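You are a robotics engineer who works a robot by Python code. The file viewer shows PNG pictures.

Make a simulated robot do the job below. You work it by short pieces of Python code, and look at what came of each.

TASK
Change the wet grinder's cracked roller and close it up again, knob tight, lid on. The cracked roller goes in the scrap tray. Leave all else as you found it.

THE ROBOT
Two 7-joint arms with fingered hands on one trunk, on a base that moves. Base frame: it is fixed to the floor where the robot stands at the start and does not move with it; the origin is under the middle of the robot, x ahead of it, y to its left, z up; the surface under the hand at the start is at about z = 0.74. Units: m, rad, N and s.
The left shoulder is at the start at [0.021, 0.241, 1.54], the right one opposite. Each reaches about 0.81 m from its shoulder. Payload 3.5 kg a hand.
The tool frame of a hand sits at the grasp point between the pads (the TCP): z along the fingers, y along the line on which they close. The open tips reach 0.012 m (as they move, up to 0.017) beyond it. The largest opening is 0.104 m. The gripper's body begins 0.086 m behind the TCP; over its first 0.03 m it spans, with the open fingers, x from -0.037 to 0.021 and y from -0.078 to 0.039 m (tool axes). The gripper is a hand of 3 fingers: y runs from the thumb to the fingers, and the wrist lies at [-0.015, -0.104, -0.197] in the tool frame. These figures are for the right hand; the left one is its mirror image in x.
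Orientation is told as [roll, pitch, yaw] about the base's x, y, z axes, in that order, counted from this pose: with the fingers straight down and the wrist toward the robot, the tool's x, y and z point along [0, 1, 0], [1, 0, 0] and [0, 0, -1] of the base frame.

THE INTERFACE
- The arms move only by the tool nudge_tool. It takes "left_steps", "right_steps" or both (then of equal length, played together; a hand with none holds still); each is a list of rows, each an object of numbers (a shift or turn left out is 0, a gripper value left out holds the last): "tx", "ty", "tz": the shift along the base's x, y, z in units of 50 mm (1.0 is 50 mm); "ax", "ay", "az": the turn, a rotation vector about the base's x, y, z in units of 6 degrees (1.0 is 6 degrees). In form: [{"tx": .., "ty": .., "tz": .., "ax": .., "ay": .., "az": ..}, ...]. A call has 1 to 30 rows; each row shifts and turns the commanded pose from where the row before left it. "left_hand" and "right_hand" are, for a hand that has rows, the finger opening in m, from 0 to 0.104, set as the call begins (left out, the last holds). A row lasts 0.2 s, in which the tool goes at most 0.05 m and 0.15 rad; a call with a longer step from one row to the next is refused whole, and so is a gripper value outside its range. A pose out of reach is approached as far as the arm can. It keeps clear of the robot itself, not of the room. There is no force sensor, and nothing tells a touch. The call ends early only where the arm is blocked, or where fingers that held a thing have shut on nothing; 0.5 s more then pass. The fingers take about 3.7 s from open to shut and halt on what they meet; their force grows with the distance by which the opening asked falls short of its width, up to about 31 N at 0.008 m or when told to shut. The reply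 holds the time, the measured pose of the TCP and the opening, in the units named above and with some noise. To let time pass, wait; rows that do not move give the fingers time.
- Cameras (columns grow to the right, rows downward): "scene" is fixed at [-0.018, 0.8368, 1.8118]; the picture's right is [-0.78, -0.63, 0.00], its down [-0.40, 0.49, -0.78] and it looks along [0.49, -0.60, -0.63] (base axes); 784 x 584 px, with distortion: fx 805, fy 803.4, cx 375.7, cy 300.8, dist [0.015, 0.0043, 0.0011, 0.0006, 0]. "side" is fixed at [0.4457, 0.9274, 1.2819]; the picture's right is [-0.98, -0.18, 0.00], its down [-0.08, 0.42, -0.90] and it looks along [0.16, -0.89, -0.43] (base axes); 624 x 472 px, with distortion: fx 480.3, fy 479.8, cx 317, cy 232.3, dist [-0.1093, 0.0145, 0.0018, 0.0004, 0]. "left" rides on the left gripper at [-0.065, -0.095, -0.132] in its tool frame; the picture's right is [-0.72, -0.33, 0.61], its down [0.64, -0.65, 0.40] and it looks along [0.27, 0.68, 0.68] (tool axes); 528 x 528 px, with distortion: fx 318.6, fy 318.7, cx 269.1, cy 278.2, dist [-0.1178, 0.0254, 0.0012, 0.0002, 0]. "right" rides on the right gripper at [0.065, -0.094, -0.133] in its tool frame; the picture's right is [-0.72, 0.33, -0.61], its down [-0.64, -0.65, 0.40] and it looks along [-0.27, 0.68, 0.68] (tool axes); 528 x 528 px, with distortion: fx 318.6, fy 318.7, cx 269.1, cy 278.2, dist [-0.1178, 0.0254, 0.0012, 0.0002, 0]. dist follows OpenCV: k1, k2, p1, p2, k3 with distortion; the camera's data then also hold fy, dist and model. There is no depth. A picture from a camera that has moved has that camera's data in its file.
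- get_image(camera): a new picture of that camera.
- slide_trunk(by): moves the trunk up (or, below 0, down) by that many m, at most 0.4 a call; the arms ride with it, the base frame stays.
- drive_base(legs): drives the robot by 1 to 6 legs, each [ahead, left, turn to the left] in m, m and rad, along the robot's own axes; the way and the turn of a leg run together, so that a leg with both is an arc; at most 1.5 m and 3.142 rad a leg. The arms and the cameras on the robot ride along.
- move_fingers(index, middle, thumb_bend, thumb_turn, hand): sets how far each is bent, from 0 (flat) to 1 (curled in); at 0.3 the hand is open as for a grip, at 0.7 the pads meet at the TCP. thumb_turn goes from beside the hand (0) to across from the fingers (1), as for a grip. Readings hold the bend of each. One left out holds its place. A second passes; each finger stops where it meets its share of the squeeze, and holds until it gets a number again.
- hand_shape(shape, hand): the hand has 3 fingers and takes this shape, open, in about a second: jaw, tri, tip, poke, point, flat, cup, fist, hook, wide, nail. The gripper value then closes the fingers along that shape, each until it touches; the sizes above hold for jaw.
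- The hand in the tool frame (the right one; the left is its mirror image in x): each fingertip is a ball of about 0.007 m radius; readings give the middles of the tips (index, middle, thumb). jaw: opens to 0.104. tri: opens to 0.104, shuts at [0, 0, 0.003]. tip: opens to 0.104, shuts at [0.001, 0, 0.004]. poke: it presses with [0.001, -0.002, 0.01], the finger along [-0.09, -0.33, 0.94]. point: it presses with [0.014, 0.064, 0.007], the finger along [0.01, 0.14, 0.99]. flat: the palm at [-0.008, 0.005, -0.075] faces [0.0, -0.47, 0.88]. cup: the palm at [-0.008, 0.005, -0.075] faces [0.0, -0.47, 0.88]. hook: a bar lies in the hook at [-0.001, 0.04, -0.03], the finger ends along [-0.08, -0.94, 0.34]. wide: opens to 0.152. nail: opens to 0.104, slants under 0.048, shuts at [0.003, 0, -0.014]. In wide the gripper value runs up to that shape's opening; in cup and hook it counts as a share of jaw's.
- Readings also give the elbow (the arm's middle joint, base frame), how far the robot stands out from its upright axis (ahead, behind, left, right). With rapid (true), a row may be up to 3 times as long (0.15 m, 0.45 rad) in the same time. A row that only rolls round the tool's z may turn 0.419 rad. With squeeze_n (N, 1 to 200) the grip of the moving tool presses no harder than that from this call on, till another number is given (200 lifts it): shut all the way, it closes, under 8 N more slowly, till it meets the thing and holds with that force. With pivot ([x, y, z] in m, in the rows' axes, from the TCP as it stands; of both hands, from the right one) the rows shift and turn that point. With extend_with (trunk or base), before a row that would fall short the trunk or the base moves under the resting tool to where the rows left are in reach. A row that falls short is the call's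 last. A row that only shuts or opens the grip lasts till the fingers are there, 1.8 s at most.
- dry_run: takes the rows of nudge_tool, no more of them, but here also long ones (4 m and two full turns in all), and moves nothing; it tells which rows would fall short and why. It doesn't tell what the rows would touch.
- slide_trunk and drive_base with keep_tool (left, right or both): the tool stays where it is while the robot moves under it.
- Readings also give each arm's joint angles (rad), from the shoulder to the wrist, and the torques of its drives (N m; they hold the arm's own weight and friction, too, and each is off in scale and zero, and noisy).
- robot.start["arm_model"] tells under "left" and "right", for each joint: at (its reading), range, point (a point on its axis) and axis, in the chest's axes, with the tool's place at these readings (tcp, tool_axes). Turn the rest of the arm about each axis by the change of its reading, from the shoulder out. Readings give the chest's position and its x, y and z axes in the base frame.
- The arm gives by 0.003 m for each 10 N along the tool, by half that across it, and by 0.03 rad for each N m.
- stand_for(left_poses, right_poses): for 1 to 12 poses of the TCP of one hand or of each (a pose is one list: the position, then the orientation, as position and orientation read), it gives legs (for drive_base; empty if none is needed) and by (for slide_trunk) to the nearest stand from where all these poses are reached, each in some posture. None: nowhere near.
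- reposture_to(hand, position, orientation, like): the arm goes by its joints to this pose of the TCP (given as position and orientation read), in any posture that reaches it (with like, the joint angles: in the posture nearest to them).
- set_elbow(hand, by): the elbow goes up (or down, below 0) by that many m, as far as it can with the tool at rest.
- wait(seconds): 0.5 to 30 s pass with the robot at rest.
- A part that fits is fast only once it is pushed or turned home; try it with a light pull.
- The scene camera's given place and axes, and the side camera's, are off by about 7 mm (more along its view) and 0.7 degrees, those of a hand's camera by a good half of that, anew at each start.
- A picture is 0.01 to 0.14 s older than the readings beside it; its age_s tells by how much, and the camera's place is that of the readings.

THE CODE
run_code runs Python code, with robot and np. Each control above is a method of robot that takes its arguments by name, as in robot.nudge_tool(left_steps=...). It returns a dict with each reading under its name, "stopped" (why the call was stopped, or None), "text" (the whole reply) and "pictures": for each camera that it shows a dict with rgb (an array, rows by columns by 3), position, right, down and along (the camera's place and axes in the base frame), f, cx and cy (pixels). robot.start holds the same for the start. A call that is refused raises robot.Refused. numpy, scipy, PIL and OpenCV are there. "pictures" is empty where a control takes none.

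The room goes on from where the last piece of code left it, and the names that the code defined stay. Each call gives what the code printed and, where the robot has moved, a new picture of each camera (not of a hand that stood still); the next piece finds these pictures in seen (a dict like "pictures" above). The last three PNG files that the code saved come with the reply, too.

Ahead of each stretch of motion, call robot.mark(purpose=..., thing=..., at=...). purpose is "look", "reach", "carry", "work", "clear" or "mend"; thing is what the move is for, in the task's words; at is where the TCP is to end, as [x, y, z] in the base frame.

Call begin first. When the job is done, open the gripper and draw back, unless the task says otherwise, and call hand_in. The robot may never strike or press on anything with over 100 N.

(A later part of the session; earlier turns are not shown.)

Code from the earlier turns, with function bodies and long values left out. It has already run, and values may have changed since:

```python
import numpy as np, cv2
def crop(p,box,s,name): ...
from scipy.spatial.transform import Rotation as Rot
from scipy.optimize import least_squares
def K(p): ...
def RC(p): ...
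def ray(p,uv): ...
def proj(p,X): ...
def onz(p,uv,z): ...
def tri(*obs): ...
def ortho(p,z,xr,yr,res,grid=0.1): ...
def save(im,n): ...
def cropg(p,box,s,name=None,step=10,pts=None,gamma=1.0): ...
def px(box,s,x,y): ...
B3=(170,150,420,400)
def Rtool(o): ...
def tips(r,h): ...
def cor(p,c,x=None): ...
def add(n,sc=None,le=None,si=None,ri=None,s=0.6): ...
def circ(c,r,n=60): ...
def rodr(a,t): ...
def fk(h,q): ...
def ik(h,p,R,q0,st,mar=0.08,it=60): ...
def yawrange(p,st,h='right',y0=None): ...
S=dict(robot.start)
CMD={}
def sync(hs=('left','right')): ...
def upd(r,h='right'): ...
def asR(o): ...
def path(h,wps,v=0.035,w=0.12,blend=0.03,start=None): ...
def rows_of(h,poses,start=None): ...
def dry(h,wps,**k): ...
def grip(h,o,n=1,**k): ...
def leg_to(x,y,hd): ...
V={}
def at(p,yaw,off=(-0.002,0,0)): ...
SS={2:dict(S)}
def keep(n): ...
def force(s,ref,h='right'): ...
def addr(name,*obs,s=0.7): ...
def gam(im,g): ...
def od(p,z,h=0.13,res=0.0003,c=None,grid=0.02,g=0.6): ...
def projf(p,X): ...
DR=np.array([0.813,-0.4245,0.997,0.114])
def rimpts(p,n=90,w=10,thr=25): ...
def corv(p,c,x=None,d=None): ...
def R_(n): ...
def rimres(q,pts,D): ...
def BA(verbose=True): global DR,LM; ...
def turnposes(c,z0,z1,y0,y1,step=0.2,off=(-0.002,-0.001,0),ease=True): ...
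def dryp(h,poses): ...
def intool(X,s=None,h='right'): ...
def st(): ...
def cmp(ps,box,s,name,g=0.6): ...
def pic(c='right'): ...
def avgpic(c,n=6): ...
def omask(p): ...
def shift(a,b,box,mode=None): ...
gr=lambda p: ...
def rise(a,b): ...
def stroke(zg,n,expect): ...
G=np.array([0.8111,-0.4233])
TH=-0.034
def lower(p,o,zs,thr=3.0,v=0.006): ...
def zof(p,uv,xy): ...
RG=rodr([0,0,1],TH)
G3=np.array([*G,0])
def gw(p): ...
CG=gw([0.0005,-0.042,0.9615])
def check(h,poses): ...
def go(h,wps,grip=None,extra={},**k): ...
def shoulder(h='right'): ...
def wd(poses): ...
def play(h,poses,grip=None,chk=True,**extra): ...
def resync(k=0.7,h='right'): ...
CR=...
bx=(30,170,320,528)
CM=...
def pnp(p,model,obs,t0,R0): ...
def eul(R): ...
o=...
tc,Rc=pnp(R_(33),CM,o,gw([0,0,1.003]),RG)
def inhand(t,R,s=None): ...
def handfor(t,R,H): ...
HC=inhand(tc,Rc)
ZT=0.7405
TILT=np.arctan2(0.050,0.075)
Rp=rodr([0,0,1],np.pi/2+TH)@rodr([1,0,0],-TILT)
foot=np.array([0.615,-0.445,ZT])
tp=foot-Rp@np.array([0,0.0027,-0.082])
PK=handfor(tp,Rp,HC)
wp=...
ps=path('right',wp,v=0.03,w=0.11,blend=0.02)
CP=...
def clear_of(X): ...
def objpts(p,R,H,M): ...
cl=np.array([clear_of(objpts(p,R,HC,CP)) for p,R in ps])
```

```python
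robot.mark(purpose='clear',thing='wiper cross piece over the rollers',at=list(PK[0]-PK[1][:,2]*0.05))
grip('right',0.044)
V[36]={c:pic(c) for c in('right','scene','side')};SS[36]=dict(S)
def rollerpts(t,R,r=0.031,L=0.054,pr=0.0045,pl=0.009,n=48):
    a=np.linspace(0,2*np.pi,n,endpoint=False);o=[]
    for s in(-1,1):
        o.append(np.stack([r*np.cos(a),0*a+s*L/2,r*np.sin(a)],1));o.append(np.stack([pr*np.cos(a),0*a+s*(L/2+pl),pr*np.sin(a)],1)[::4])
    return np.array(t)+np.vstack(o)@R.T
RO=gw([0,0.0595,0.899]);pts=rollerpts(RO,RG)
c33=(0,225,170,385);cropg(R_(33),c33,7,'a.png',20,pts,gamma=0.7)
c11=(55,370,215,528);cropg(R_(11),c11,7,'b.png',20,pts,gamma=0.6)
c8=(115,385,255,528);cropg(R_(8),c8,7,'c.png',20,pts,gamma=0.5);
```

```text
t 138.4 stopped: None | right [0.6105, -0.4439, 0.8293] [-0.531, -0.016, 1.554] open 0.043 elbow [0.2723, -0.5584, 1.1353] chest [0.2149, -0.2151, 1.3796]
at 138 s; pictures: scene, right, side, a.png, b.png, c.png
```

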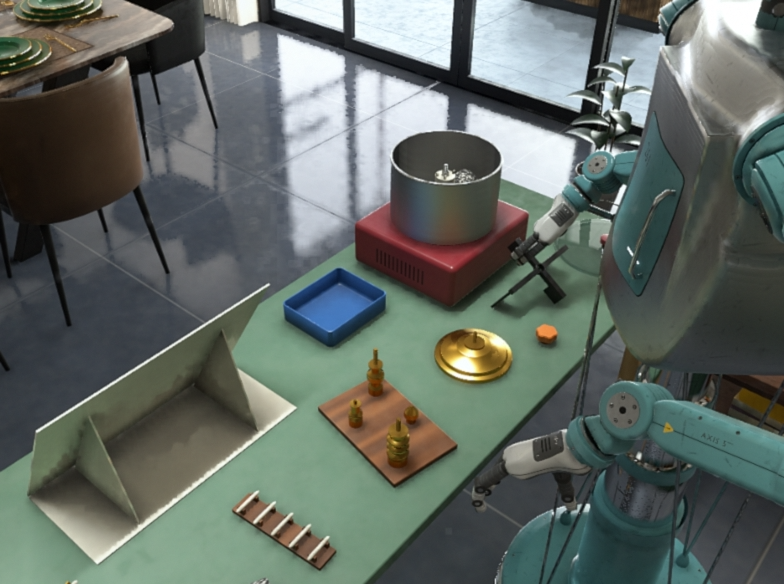

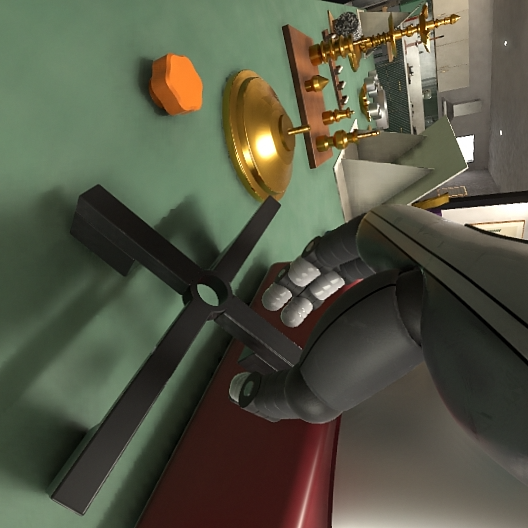

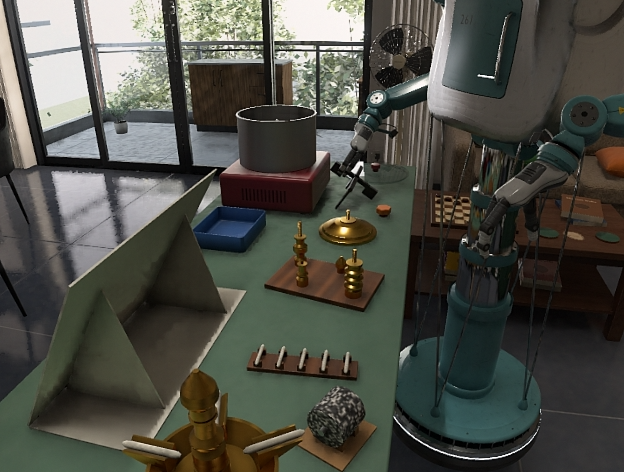

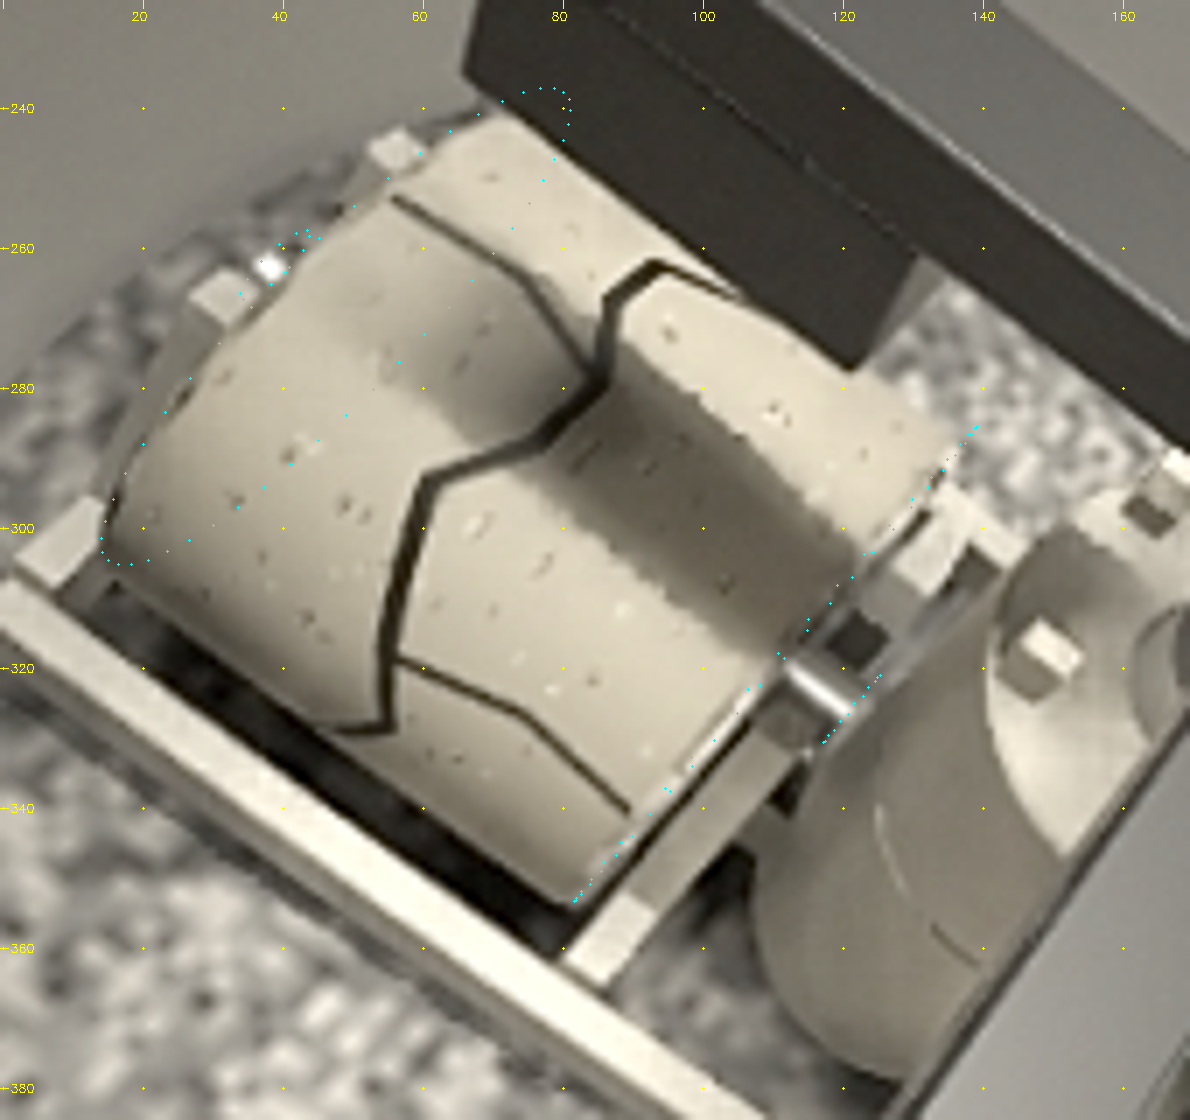

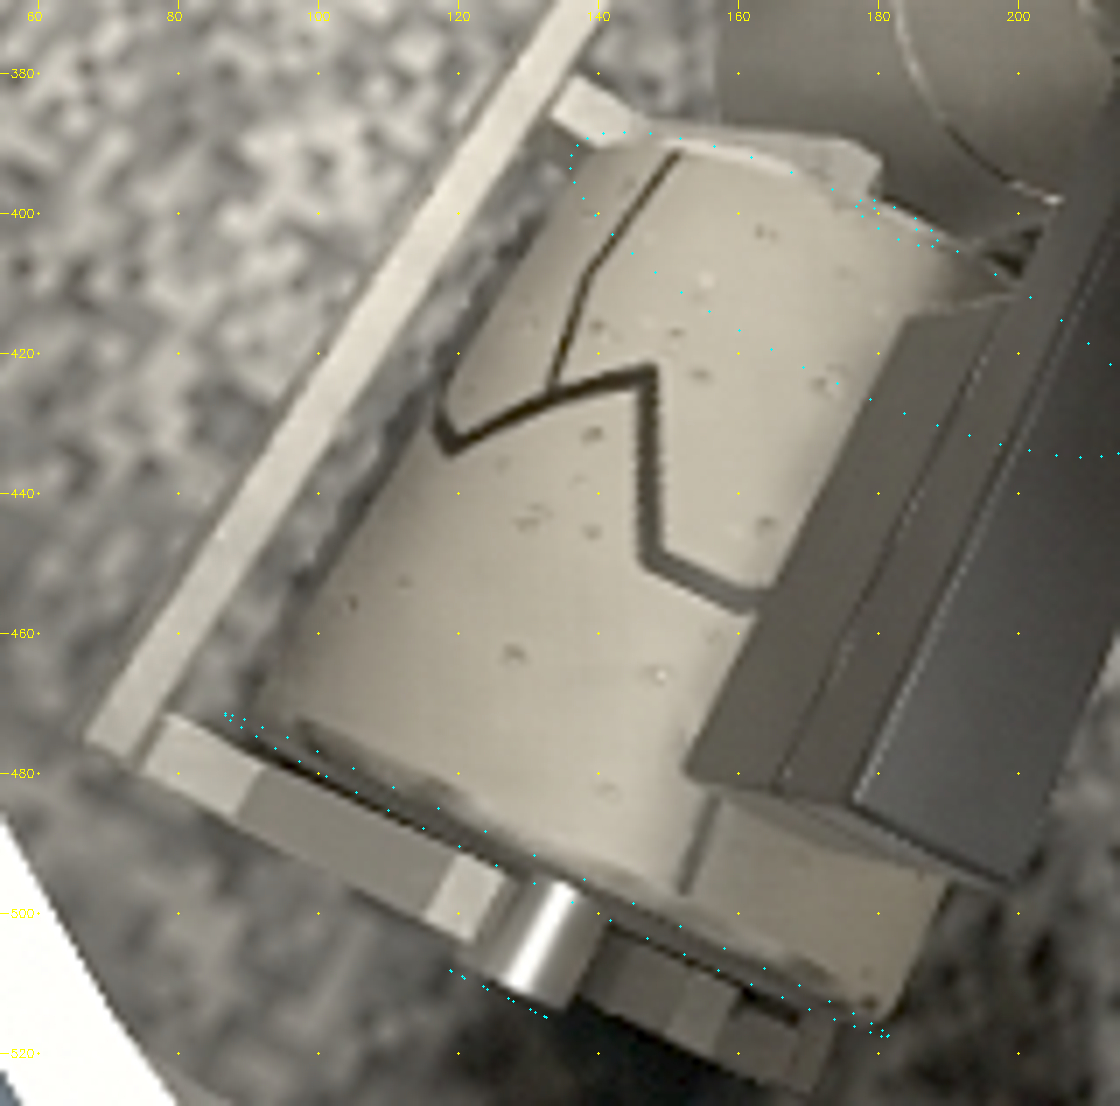

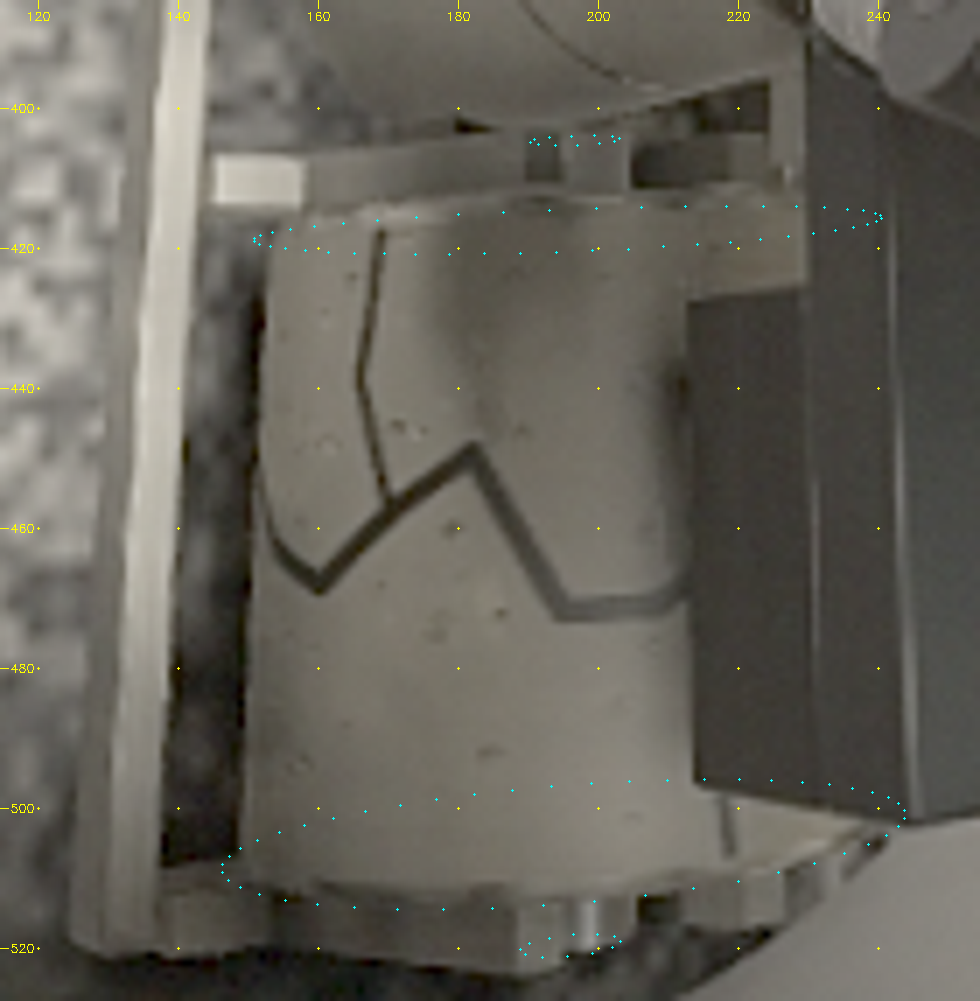

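```python
CROSSPARK=(np.array(S['right_position']),Rtool(S['right_orientation']))
RO=gw([0,0.0585,0.900]);RT=RG@rodr([1,0,0],0.14)@asR(0.)
ROFF=np.array([-0.001,-0.001,0.0015]);RP=RO-RT@ROFF
p0,R0=CMD['right']
go('right',[(p0-R0[:,2]*0.05,R0)],v=0.025)
robot.mark(purpose='reach',thing='cracked roller',at=list(RP))
wp=[([0.60,-0.47,0.97],[-0.2,0,1.35]),([0.665,-0.47,1.055],[0,0,0.9]),(RP+[0,0,0.14],RT),(RP+[0,0,0.075],RT)]
ps=path('right',wp,v=0.04,w=0.14,blend=0.025);print(wd(ps))
play('right',ps,grip=0.082);st()
```

```text
t 139.4 stopped: None | right [0.5832, -0.4435, 0.8723] [-0.529, -0.016, 1.553] open 0.0432 elbow [0.2474, -0.5867, 1.1688] chest [0.2148, -0.2147, 1.3796]
{"right joints allow a turn about the tool's z of": [0.873, -4.014]}
[0.371 0.348 0.331 0.323 0.319 0.318 0.319 0.32  0.323 0.327 0.335 0.345 0.358 0.373 0.391 0.401]
t 143.1 stopped: None | right [0.8116, -0.3631, 0.9762] [0.139, 0.005, -0.032] open 0.0806 elbow [0.4644, -0.5331, 1.12] chest [0.2152, -0.2136, 1.3812]
{"right joints allow a turn about the tool's z of": [2.967, -2.793]}
cmd [ 0.8141 -0.3641  0.9766] G in tool [-0.0579  0.0014 -0.0204] tips [[0.006, 0.0476, 0.0037], [-0.011, 0.0482, 0.004], [0.0001, -0.0493, 0.003]] 
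q [-0.056, 0.539, 0.23, 1.836, 0.314, -1.225, 0.63] tq [4.99, 9.46, 3.52, 3.93, -0.2, 0.44, 0.01]
at 143 s; pictures: scene, right, side
```

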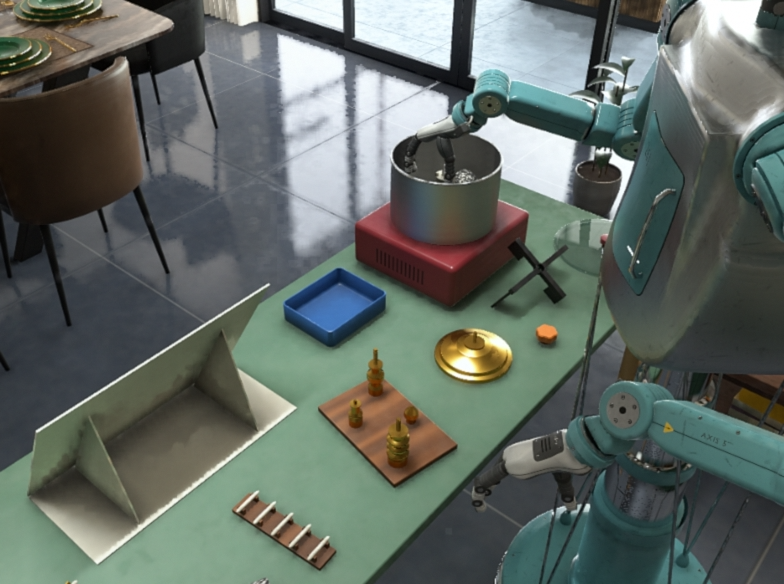

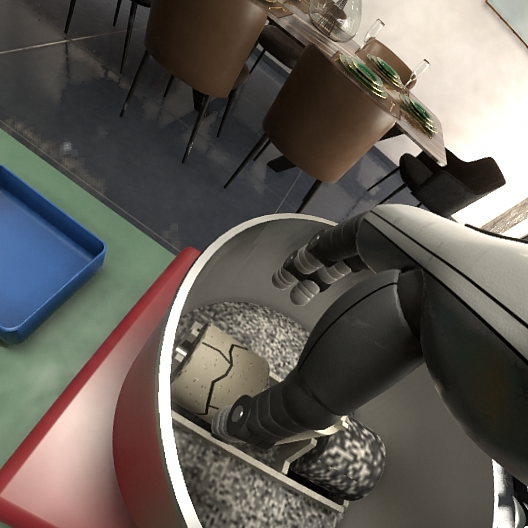

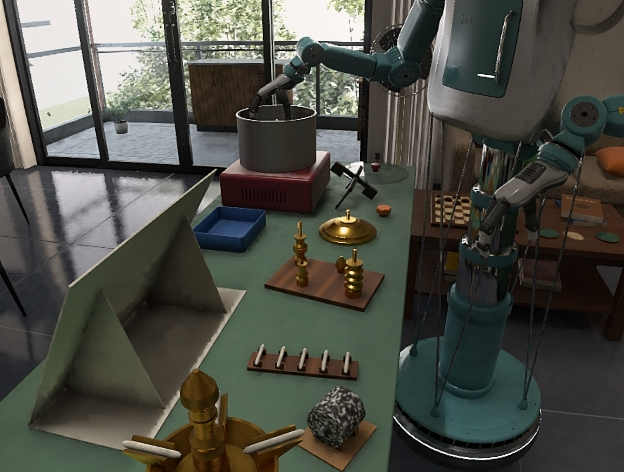

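```python
keep(37);resync(0.5);ref=dict(S)
pts=np.vstack([rollerpts(RO,RG,0.030,0.054,pl=.008),circ(DR[:3],DR[3],120)])
cropg(R_(37),(150,290,300,440),7,'a.png',20,pts,gamma=0.7)
go('right',[(RP+[0,0,0.025],RT)],v=0.017);F=force(S,ref);print(F)
assert np.abs(F).max()<4
go('right',[(RP,RT)],v=0.012);F=force(S,ref);print(F,RP)
assert np.abs(F).max()<4
V[38]={'right':pic()};SS[38]=dict(S)
grip('right',0.0,squeeze_n=25);st();print(force(S,SS[38]),intool(RO))
```

```text
t 144.3 stopped: None | right [0.8155, -0.3634, 0.9261] [0.139, 0.005, -0.032] open 0.0806 elbow [0.4575, -0.5219, 1.1185] chest [0.2153, -0.2136, 1.3812]
{"right joints allow a turn about the tool's z of": [2.443, -2.094]}
[ 1.5  0.3 -2.3]
t 145.6 stopped: None | right [0.8159, -0.3642, 0.9024] [0.141, 0.0, -0.032] open 0.0806 elbow [0.4524, -0.514, 1.1087] chest [0.2152, -0.2137, 1.3812]
{"right joints allow a turn about the tool's z of": [2.269, -1.92]}
[ 1.6 -0.5 -1.7] [ 0.8141 -0.3641  0.9016]
t 147.7 stopped: None | right [0.8158, -0.3642, 0.9037] [0.143, -0.002, -0.032] open 0.0501 elbow [0.4541, -0.5157, 1.112] chest [0.215, -0.2136, 1.3812]
cmd [ 0.8141 -0.3641  0.9016] G in tool [-0.0465 -0.0026 -0.0923] tips [[0.0061, 0.031, 0.0035], [-0.0107, 0.0316, 0.0036], [-0.0008, -0.0375, 0.0036]] 
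q [-0.049, 0.469, 0.18, 1.606, 0.258, -0.977, 0.597] tq [4.82, 10.27, 3.11, 3.75, -0.14, 0.22, -0.05]
[-0.2  1.   1.1] [-0.0012 -0.0027  0.0036]
at 148 s; pictures: scene, right, side, a.png
```

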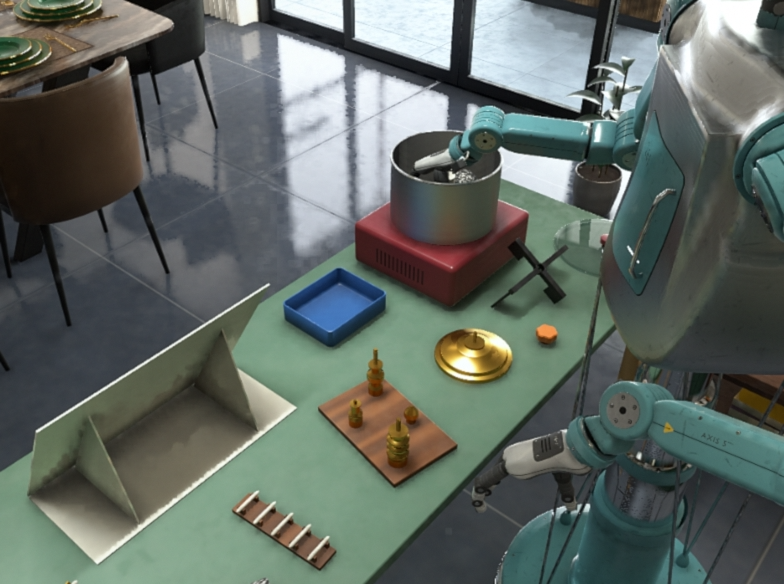

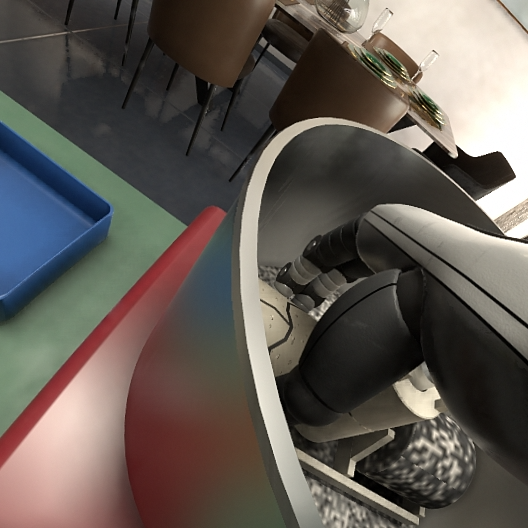

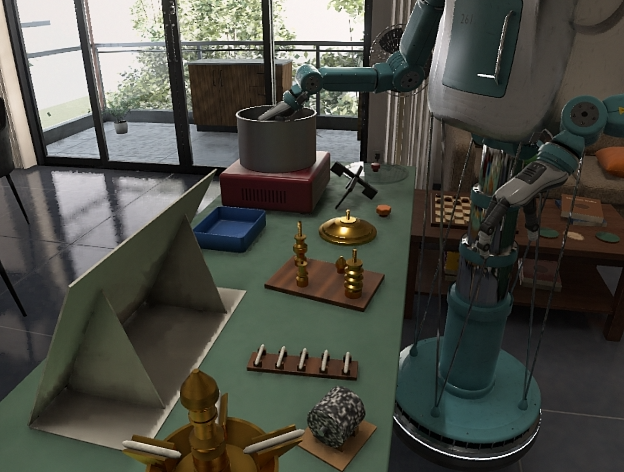

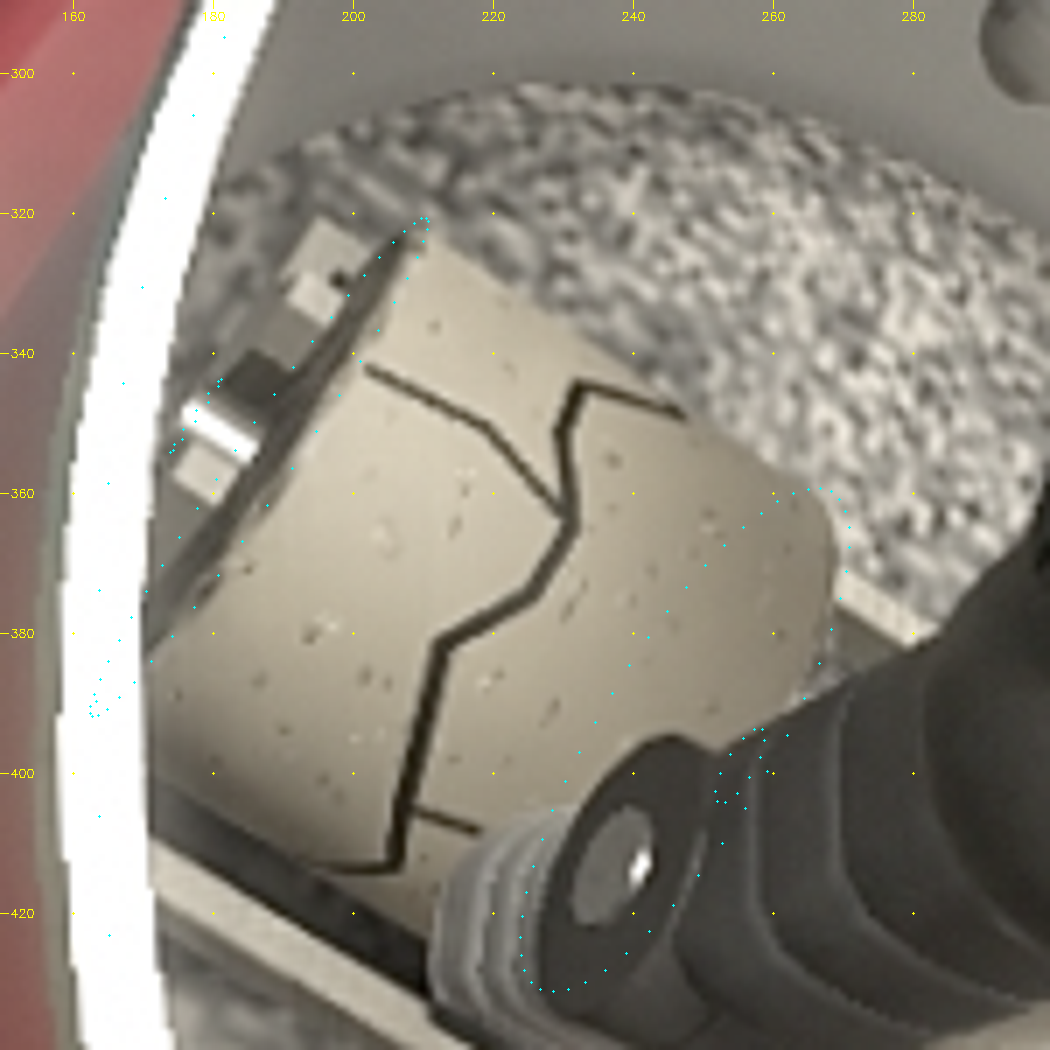

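```python
keep(39);ref=dict(S)
robot.mark(purpose='carry',thing='cracked roller',at=[0.85,-0.125,0.777])
go('right',[(RP+[0,0,0.008],RT)],v=0.004);F=force(S,ref);print(F)
assert F[2]>-11
go('right',[(RP+[0,0,0.06],RT)],v=0.009);print(force(S,ref));st()
```

```text
t 149.0 stopped: None | right [0.8152, -0.3639, 0.9083] [0.143, -0.002, -0.032] open 0.048 elbow [0.4502, -0.5149, 1.1142] chest [0.2156, -0.2137, 1.3812]
{"right joints allow a turn about the tool's z of": [2.269, -1.92]}
[ 0.1 -0.4 -4.9]
t 150.8 stopped: None | right [0.8151, -0.3646, 0.9622] [0.143, 0.0, -0.032] open 0.048 elbow [0.4576, -0.5269, 1.1201] chest [0.2156, -0.2138, 1.3812]
{"right joints allow a turn about the tool's z of": [2.618, -2.443]}
[ 1.   0.3 -6.3]
cmd [ 0.8141 -0.3641  0.9616] G in tool [-0.0545 -0.0021 -0.0343] tips [[0.0054, 0.0314, 0.0042], [-0.0107, 0.0316, 0.0036], [0.0002, -0.0364, 0.0031]] 
q [-0.052, 0.52, 0.225, 1.784, 0.304, -1.166, 0.614] tq [6.95, 12.16, 4.37, 5.48, -0.09, 0.72, 0.04]
at 151 s; pictures: scene, right, side
```

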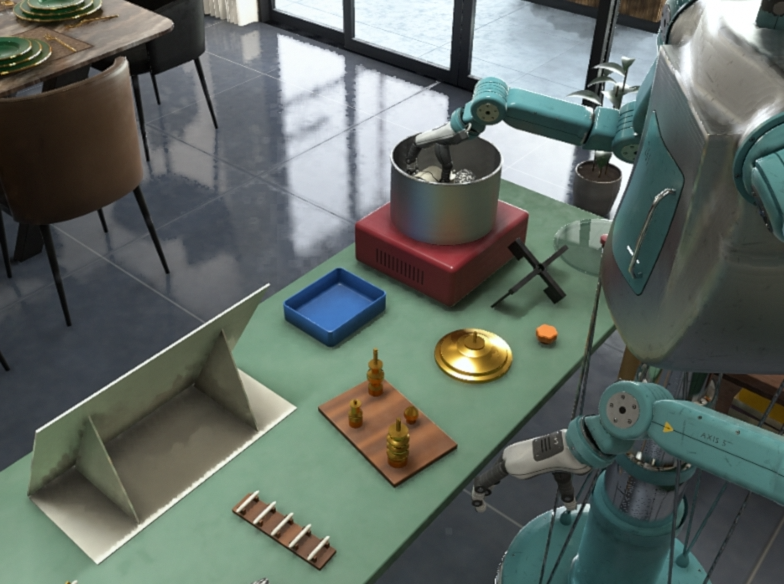

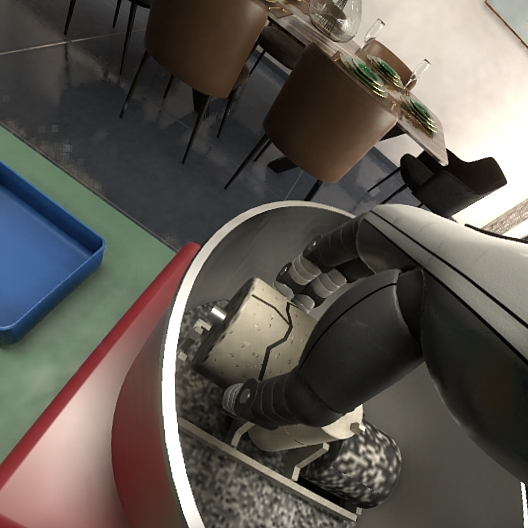

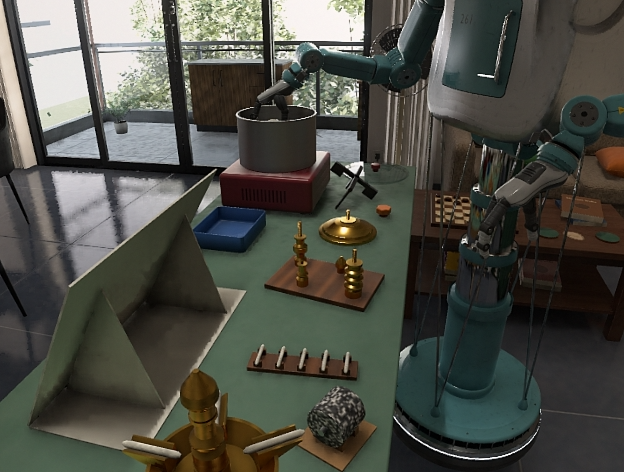

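```python
keep(40)
HR0=inhand(RO,RG,SS[39]);p,R=np.array(S['right_position']),Rtool(S['right_orientation'])
pts=rollerpts(p+R@HR0[0],R@HR0[1],0.030,0.054,pl=.008)
cr=(170,260,330,420);cropg(R_(40),cr,7,'a.png',20,pts,gamma=0.6)
for uv in[(25,50),(130,88),(280,165),(345,200)]:print('cabinet foot',onz(R_(27),uv,0))
go('right',[(RP+[0,0,0.165],RT)],v=0.025)
r=upd(robot.drive_base(legs=[leg_to(0.235,0.015,0.6)]));sync();print(S['robot x, y, heading'])
```

```text
cabinet foot [-0.7951 -0.815   0.    ]
cabinet foot [-0.8702 -0.3227  0.    ]
cabinet foot [-0.8289  0.7588  0.    ]
cabinet foot [-0.8116  1.4984  0.    ]
t 152.4 stopped: None | right [0.8156, -0.3659, 1.066] [0.143, -0.002, -0.032] open 0.048 elbow [0.4928, -0.5381, 1.1409] chest [0.2157, -0.2137, 1.3812]
{"right joints allow a turn about the tool's z of": [0.873, -3.491]}
t 154.5 stopped: None | right [0.845, -0.1285, 1.066] [0.142, -0.002, -0.028] open 0.048 elbow [0.5237, -0.3043, 1.1427] chest [0.2464, 0.0213, 1.3803]
[0.2409, 0.0126, 0.598]
at 154 s; pictures: scene, right, left, side, a.png
```

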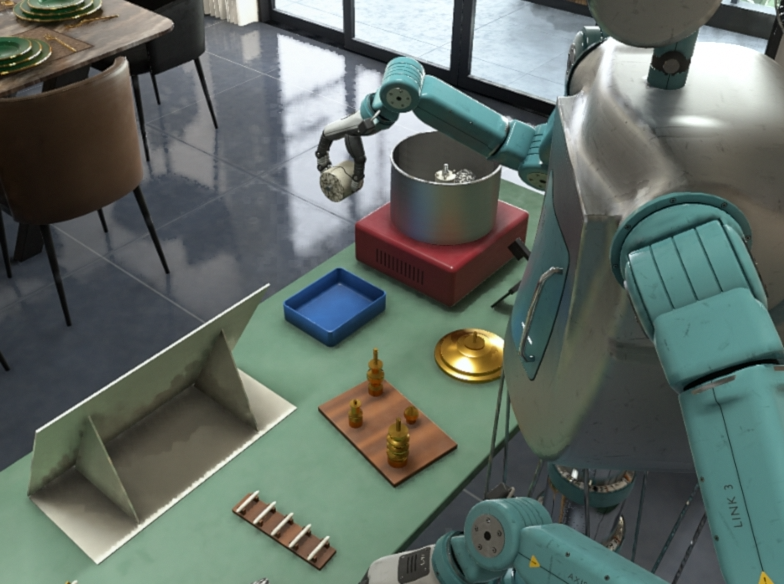

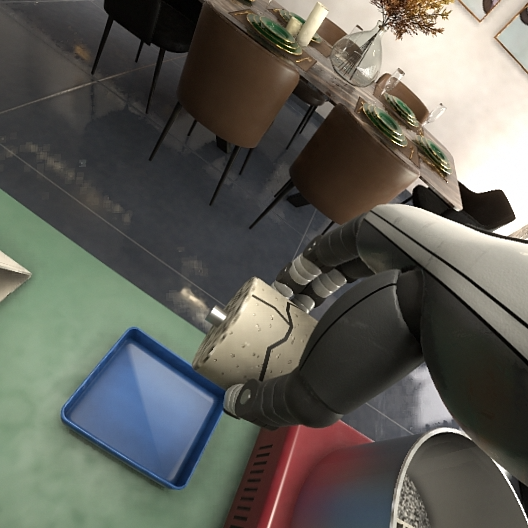

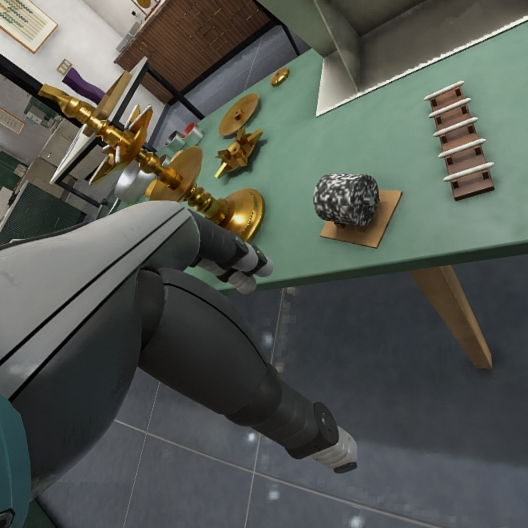

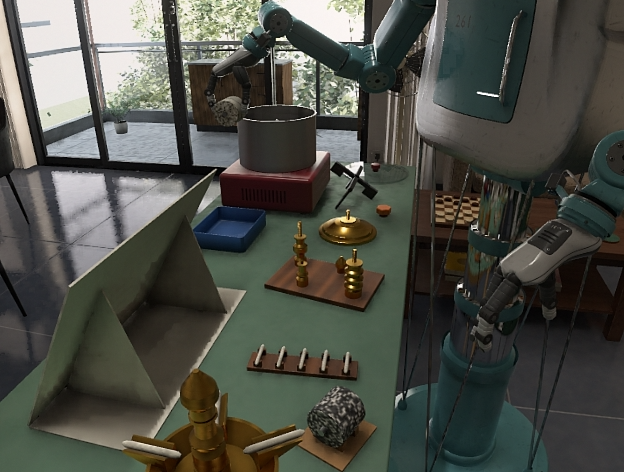

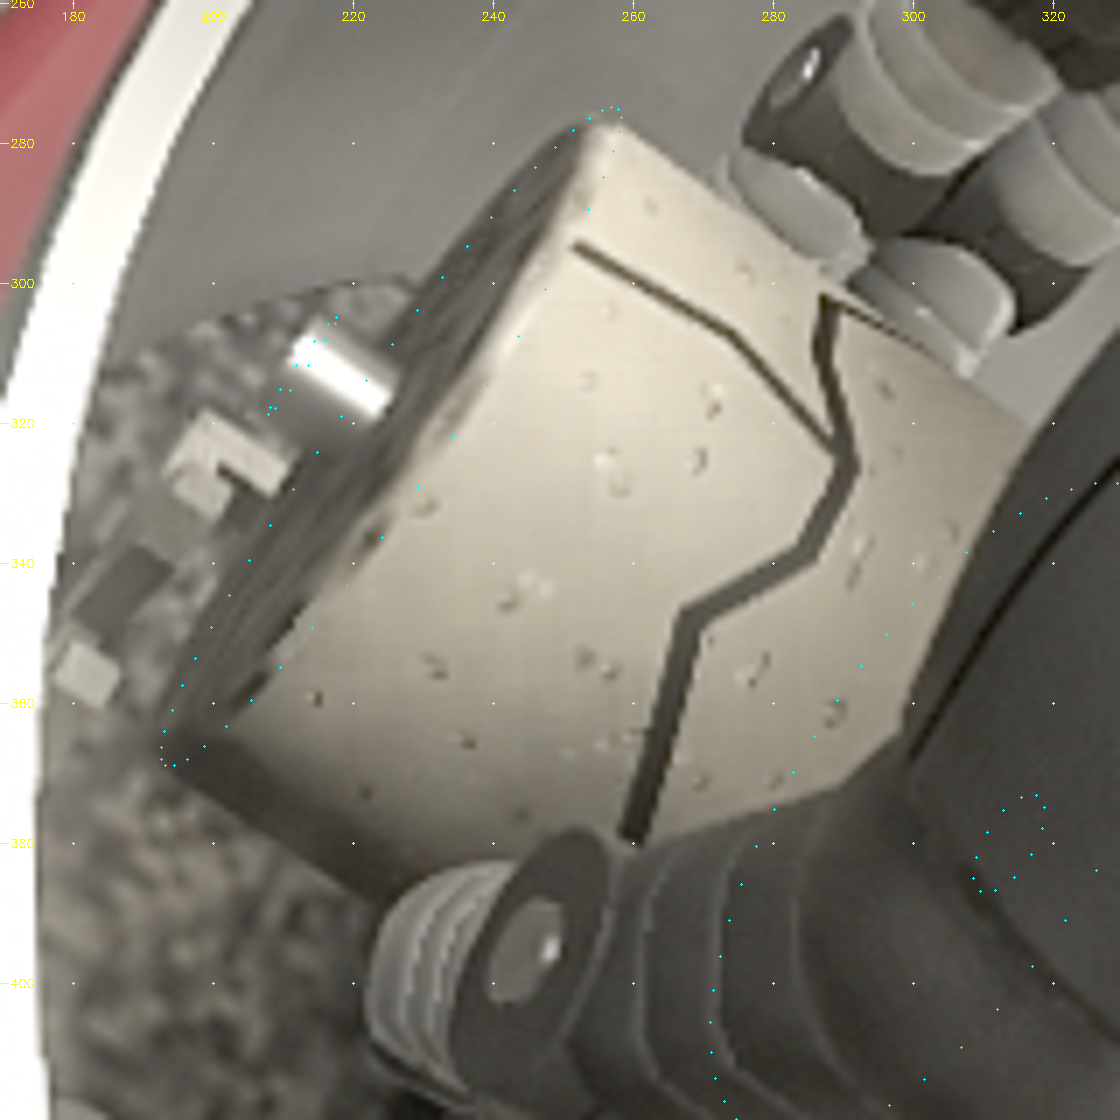

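```python
keep(41)
RTr=rodr([0,1,0],-0.09)@RT;TP=np.array([0.868,-0.122])
dryp('right',[([*TP,0.88],RTr),([*TP,0.77],RTr)])
go('right',[([*TP,0.88],RTr),([*TP,0.79],RTr)],v=0.035)
print(lower(TP,RTr,(0.780,0.777,0.774,0.771),thr=3.5));st()
```

```text
2 every row is in reach

t 156.6 stopped: None | right [0.8682, -0.1214, 0.7908] [0.145, -0.089, -0.035] open 0.048 elbow [0.5045, -0.2217, 1.1015] chest [0.2466, 0.0204, 1.3813]
{"right joints allow a turn about the tool's z of": [1.396, -0.349]}
t 157.5 stopped: None | right [0.8673, -0.1232, 0.7806] [0.141, -0.088, -0.035] open 0.048 elbow [0.5112, -0.2188, 1.1014] chest [0.2465, 0.0203, 1.3813]
{"right joints allow a turn about the tool's z of": [1.222, -0.175]}
  z 0.78 F [-4.7 -0.4  5.4]
True
cmd [ 0.868 -0.122  0.78 ] G in tool [-0.2692 -0.0272 -0.2513] tips [[0.0054, 0.0314, 0.0042], [-0.0107, 0.0316, 0.0036], [-0.0009, -0.0356, 0.0029]] 
q [0.15, 0.351, 0.112, 0.951, 0.112, -0.417, 0.553] tq [8.4, 10.36, 2.27, 5.25, 0.02, 0.83, 0.02]
at 158 s; pictures: scene, right, side
```

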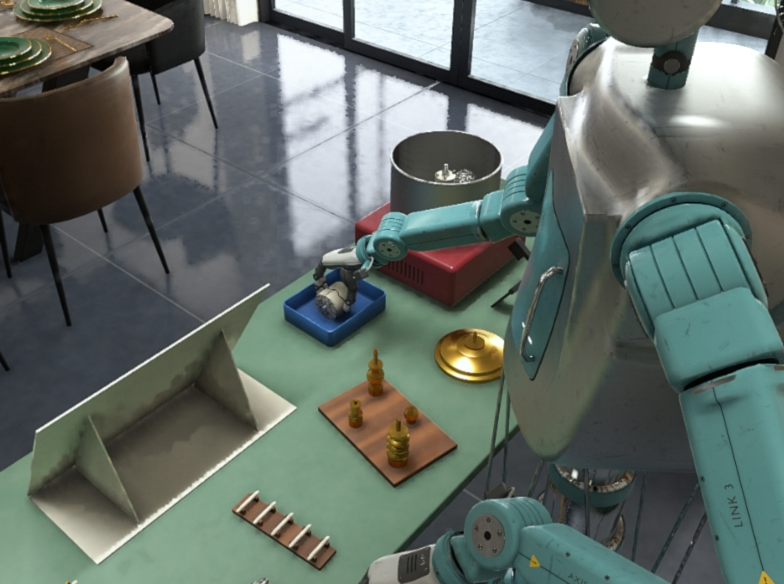

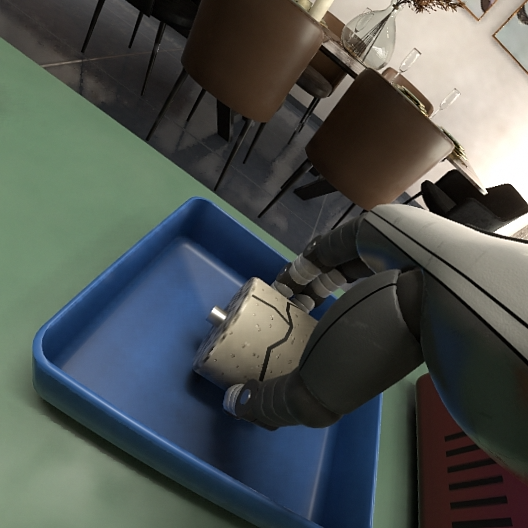

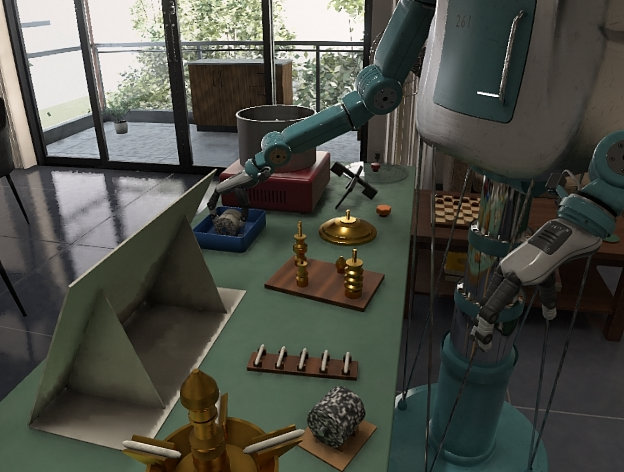

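```python
ref=dict(S)
go('right',[([*TP,0.7765],RTr)],v=0.006);print(force(S,ref),S['right_joint torques'])
robot.mark(purpose='clear',thing='cracked roller',at=[*TP,0.86])
grip('right',0.08)
pl=corv(V[41]['left'],'left');ps_=cor(V[41]['side'],'side')
SPC=np.array([0.503,0.462,0.787]);SA=np.radians(64.6)-np.pi/2
pts=np.vstack([rollerpts(SPC,rodr([0,0,1],SA),0.030,0.054,pl=.008),LM['cr1'],LM['cr2']])
cl_=(300,160,415,260);cropg(pl,cl_,9,'a.png',20,pts,gamma=0.7)
cs_=(285,375,390,472);cropg(ps_,cs_,9,'b.png',20,pts,gamma=0.7);
```

```text
t 158.0 stopped: None | right [0.8679, -0.1229, 0.7791] [0.144, -0.091, -0.034] open 0.048 elbow [0.5115, -0.2137, 1.1038] chest [0.2449, 0.0199, 1.3808]
{"right joints allow a turn about the tool's z of": [1.222, -0.175]}
[ 3.1 -1.2  0.7] [6.61, 8.02, 1.7, 4.64, 0.17, 0.44, 0.01]
t 159.5 stopped: None | right [0.8671, -0.1223, 0.7768] [0.141, -0.089, -0.034] open 0.0789 elbow [0.5101, -0.2159, 1.1034] chest [0.2451, 0.0201, 1.3807]
at 159 s; pictures: scene, right, side, a.png, b.png
```

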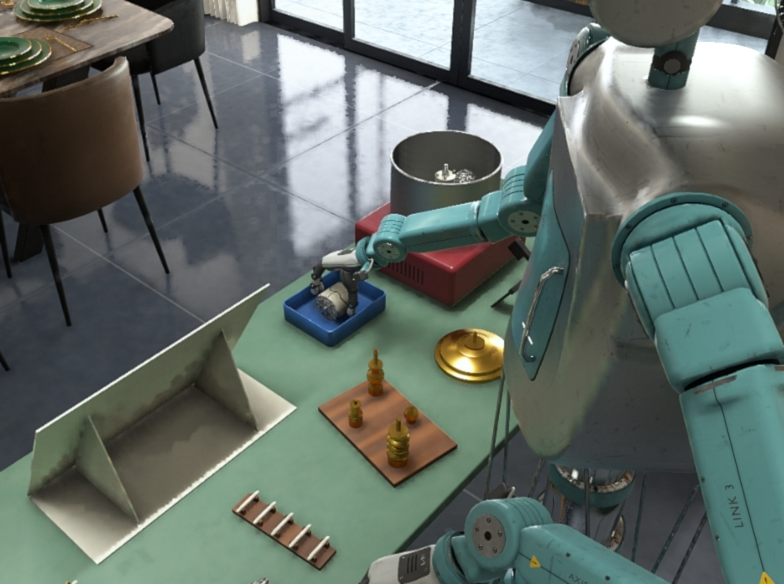

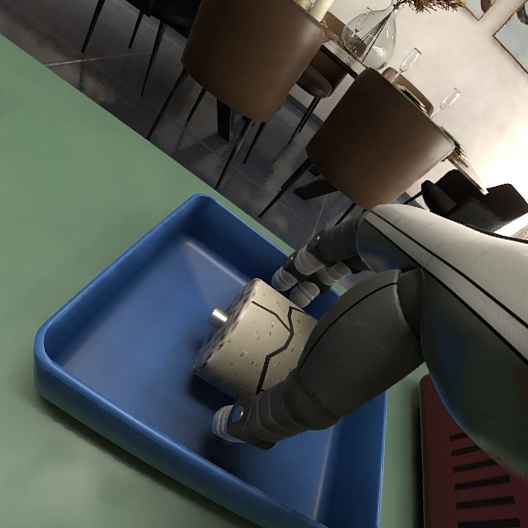

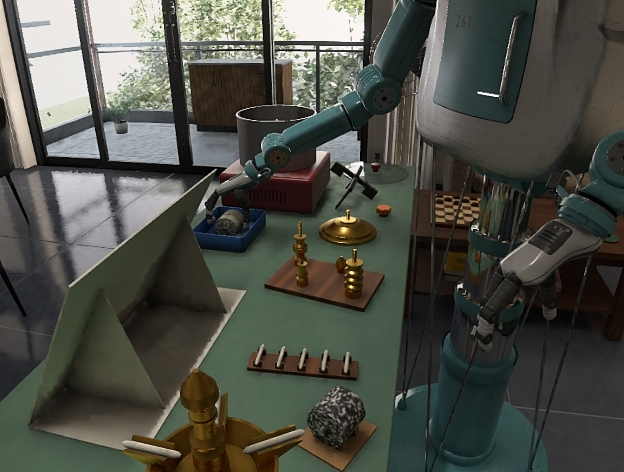

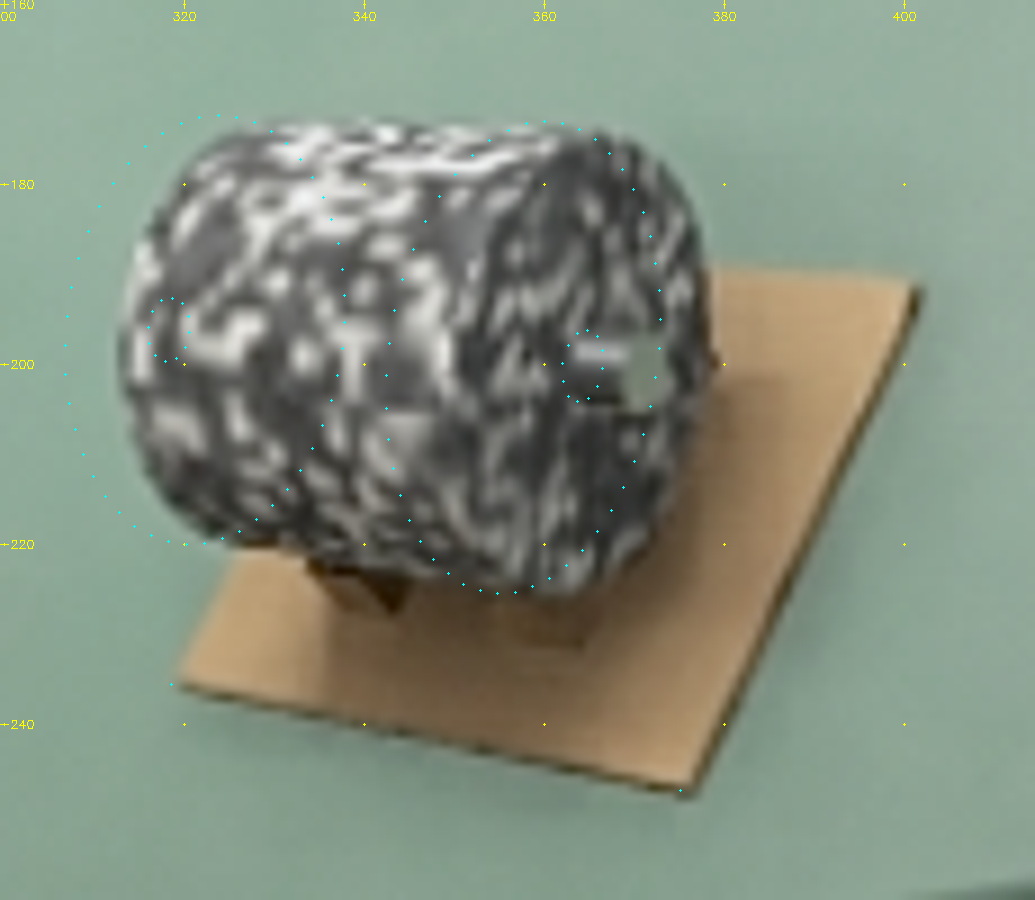

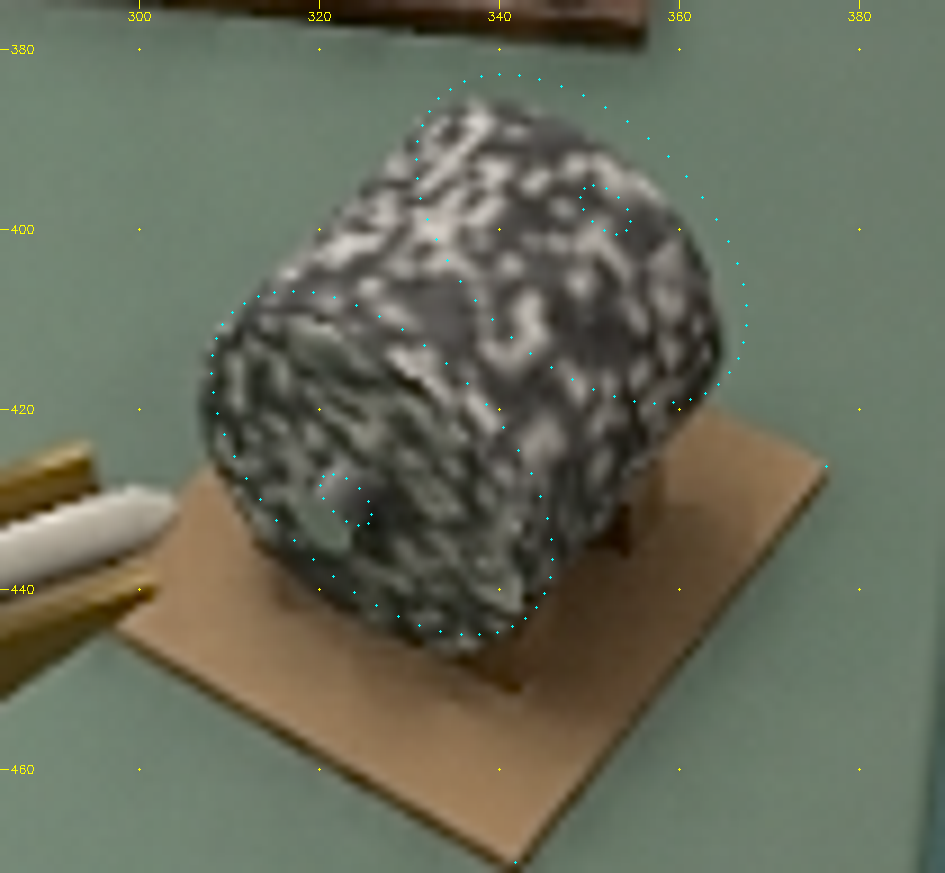

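```python
keep(42)
print('lamp top',tri((pl,(41,90)),(ps_,px(B3,4,104,880))))
SPC=np.array([0.503,0.461,0.782]);RS=rodr([0,0,1],SA)@rodr([1,0,0],0.14)@asR(0.)
ROFF=np.array([-0.0012,-0.001,0.0025]);SP=SPC-RS@ROFF
B2_=np.array([0.12,0.35]);d=np.r_[B2_-S['robot x, y, heading'][:2],0]
stt=(*B2_+[.006,.006],0.6,1.38)
print([ik('right',SP+[0,0,z],RS,S['right_joint angles'],stt) for z in(0,.17)])
robot.mark(purpose='reach',thing='new roller',at=list(SP))
wp=[([*TP,0.86],RTr),([0.80,-0.08,0.95],RT),(SP-d+[0,0,0.17],RS)]
ps=path('right',wp,v=0.04,blend=0.03);print(wd(ps));play('right',ps)
r=upd(robot.drive_base(legs=[leg_to(*B2_,0.6)]));sync();print(S['robot x, y, heading'])
```

```text
lamp top (array([0.5632, 0.7147, 1.0831]), [array([1.4, 4.1]), array([-3. , -7.1])])
[(array([-0.0235, -0.3214, -0.1758,  1.1854, -1.0379, -1.0551,  1.6814]), True), (array([-0.0996, -0.3214, -0.3653,  1.8521, -0.931 , -1.5322,  1.2666]), True)]
[0.531 0.502 0.471 0.437 0.405 0.379 0.365 0.357 0.356 0.36  0.37  0.386 0.395]
t 162.6 stopped: None | right [0.6251, 0.125, 0.9555] [0.138, 0.002, -0.445] open 0.0789 elbow [0.4246, -0.1231, 1.0853] chest [0.2451, 0.0198, 1.3811]
{"right joints allow a turn about the tool's z of": [0.0, -5.934]}
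t 165.2 stopped: None | right [0.5011, 0.4644, 0.9554] [0.14, 0.001, -0.44] open 0.0789 elbow [0.3019, 0.212, 1.0804] chest [0.1209, 0.3584, 1.3817]
[0.1146, 0.3539, 0.61]
at 165 s; pictures: scene, right, left, side
```

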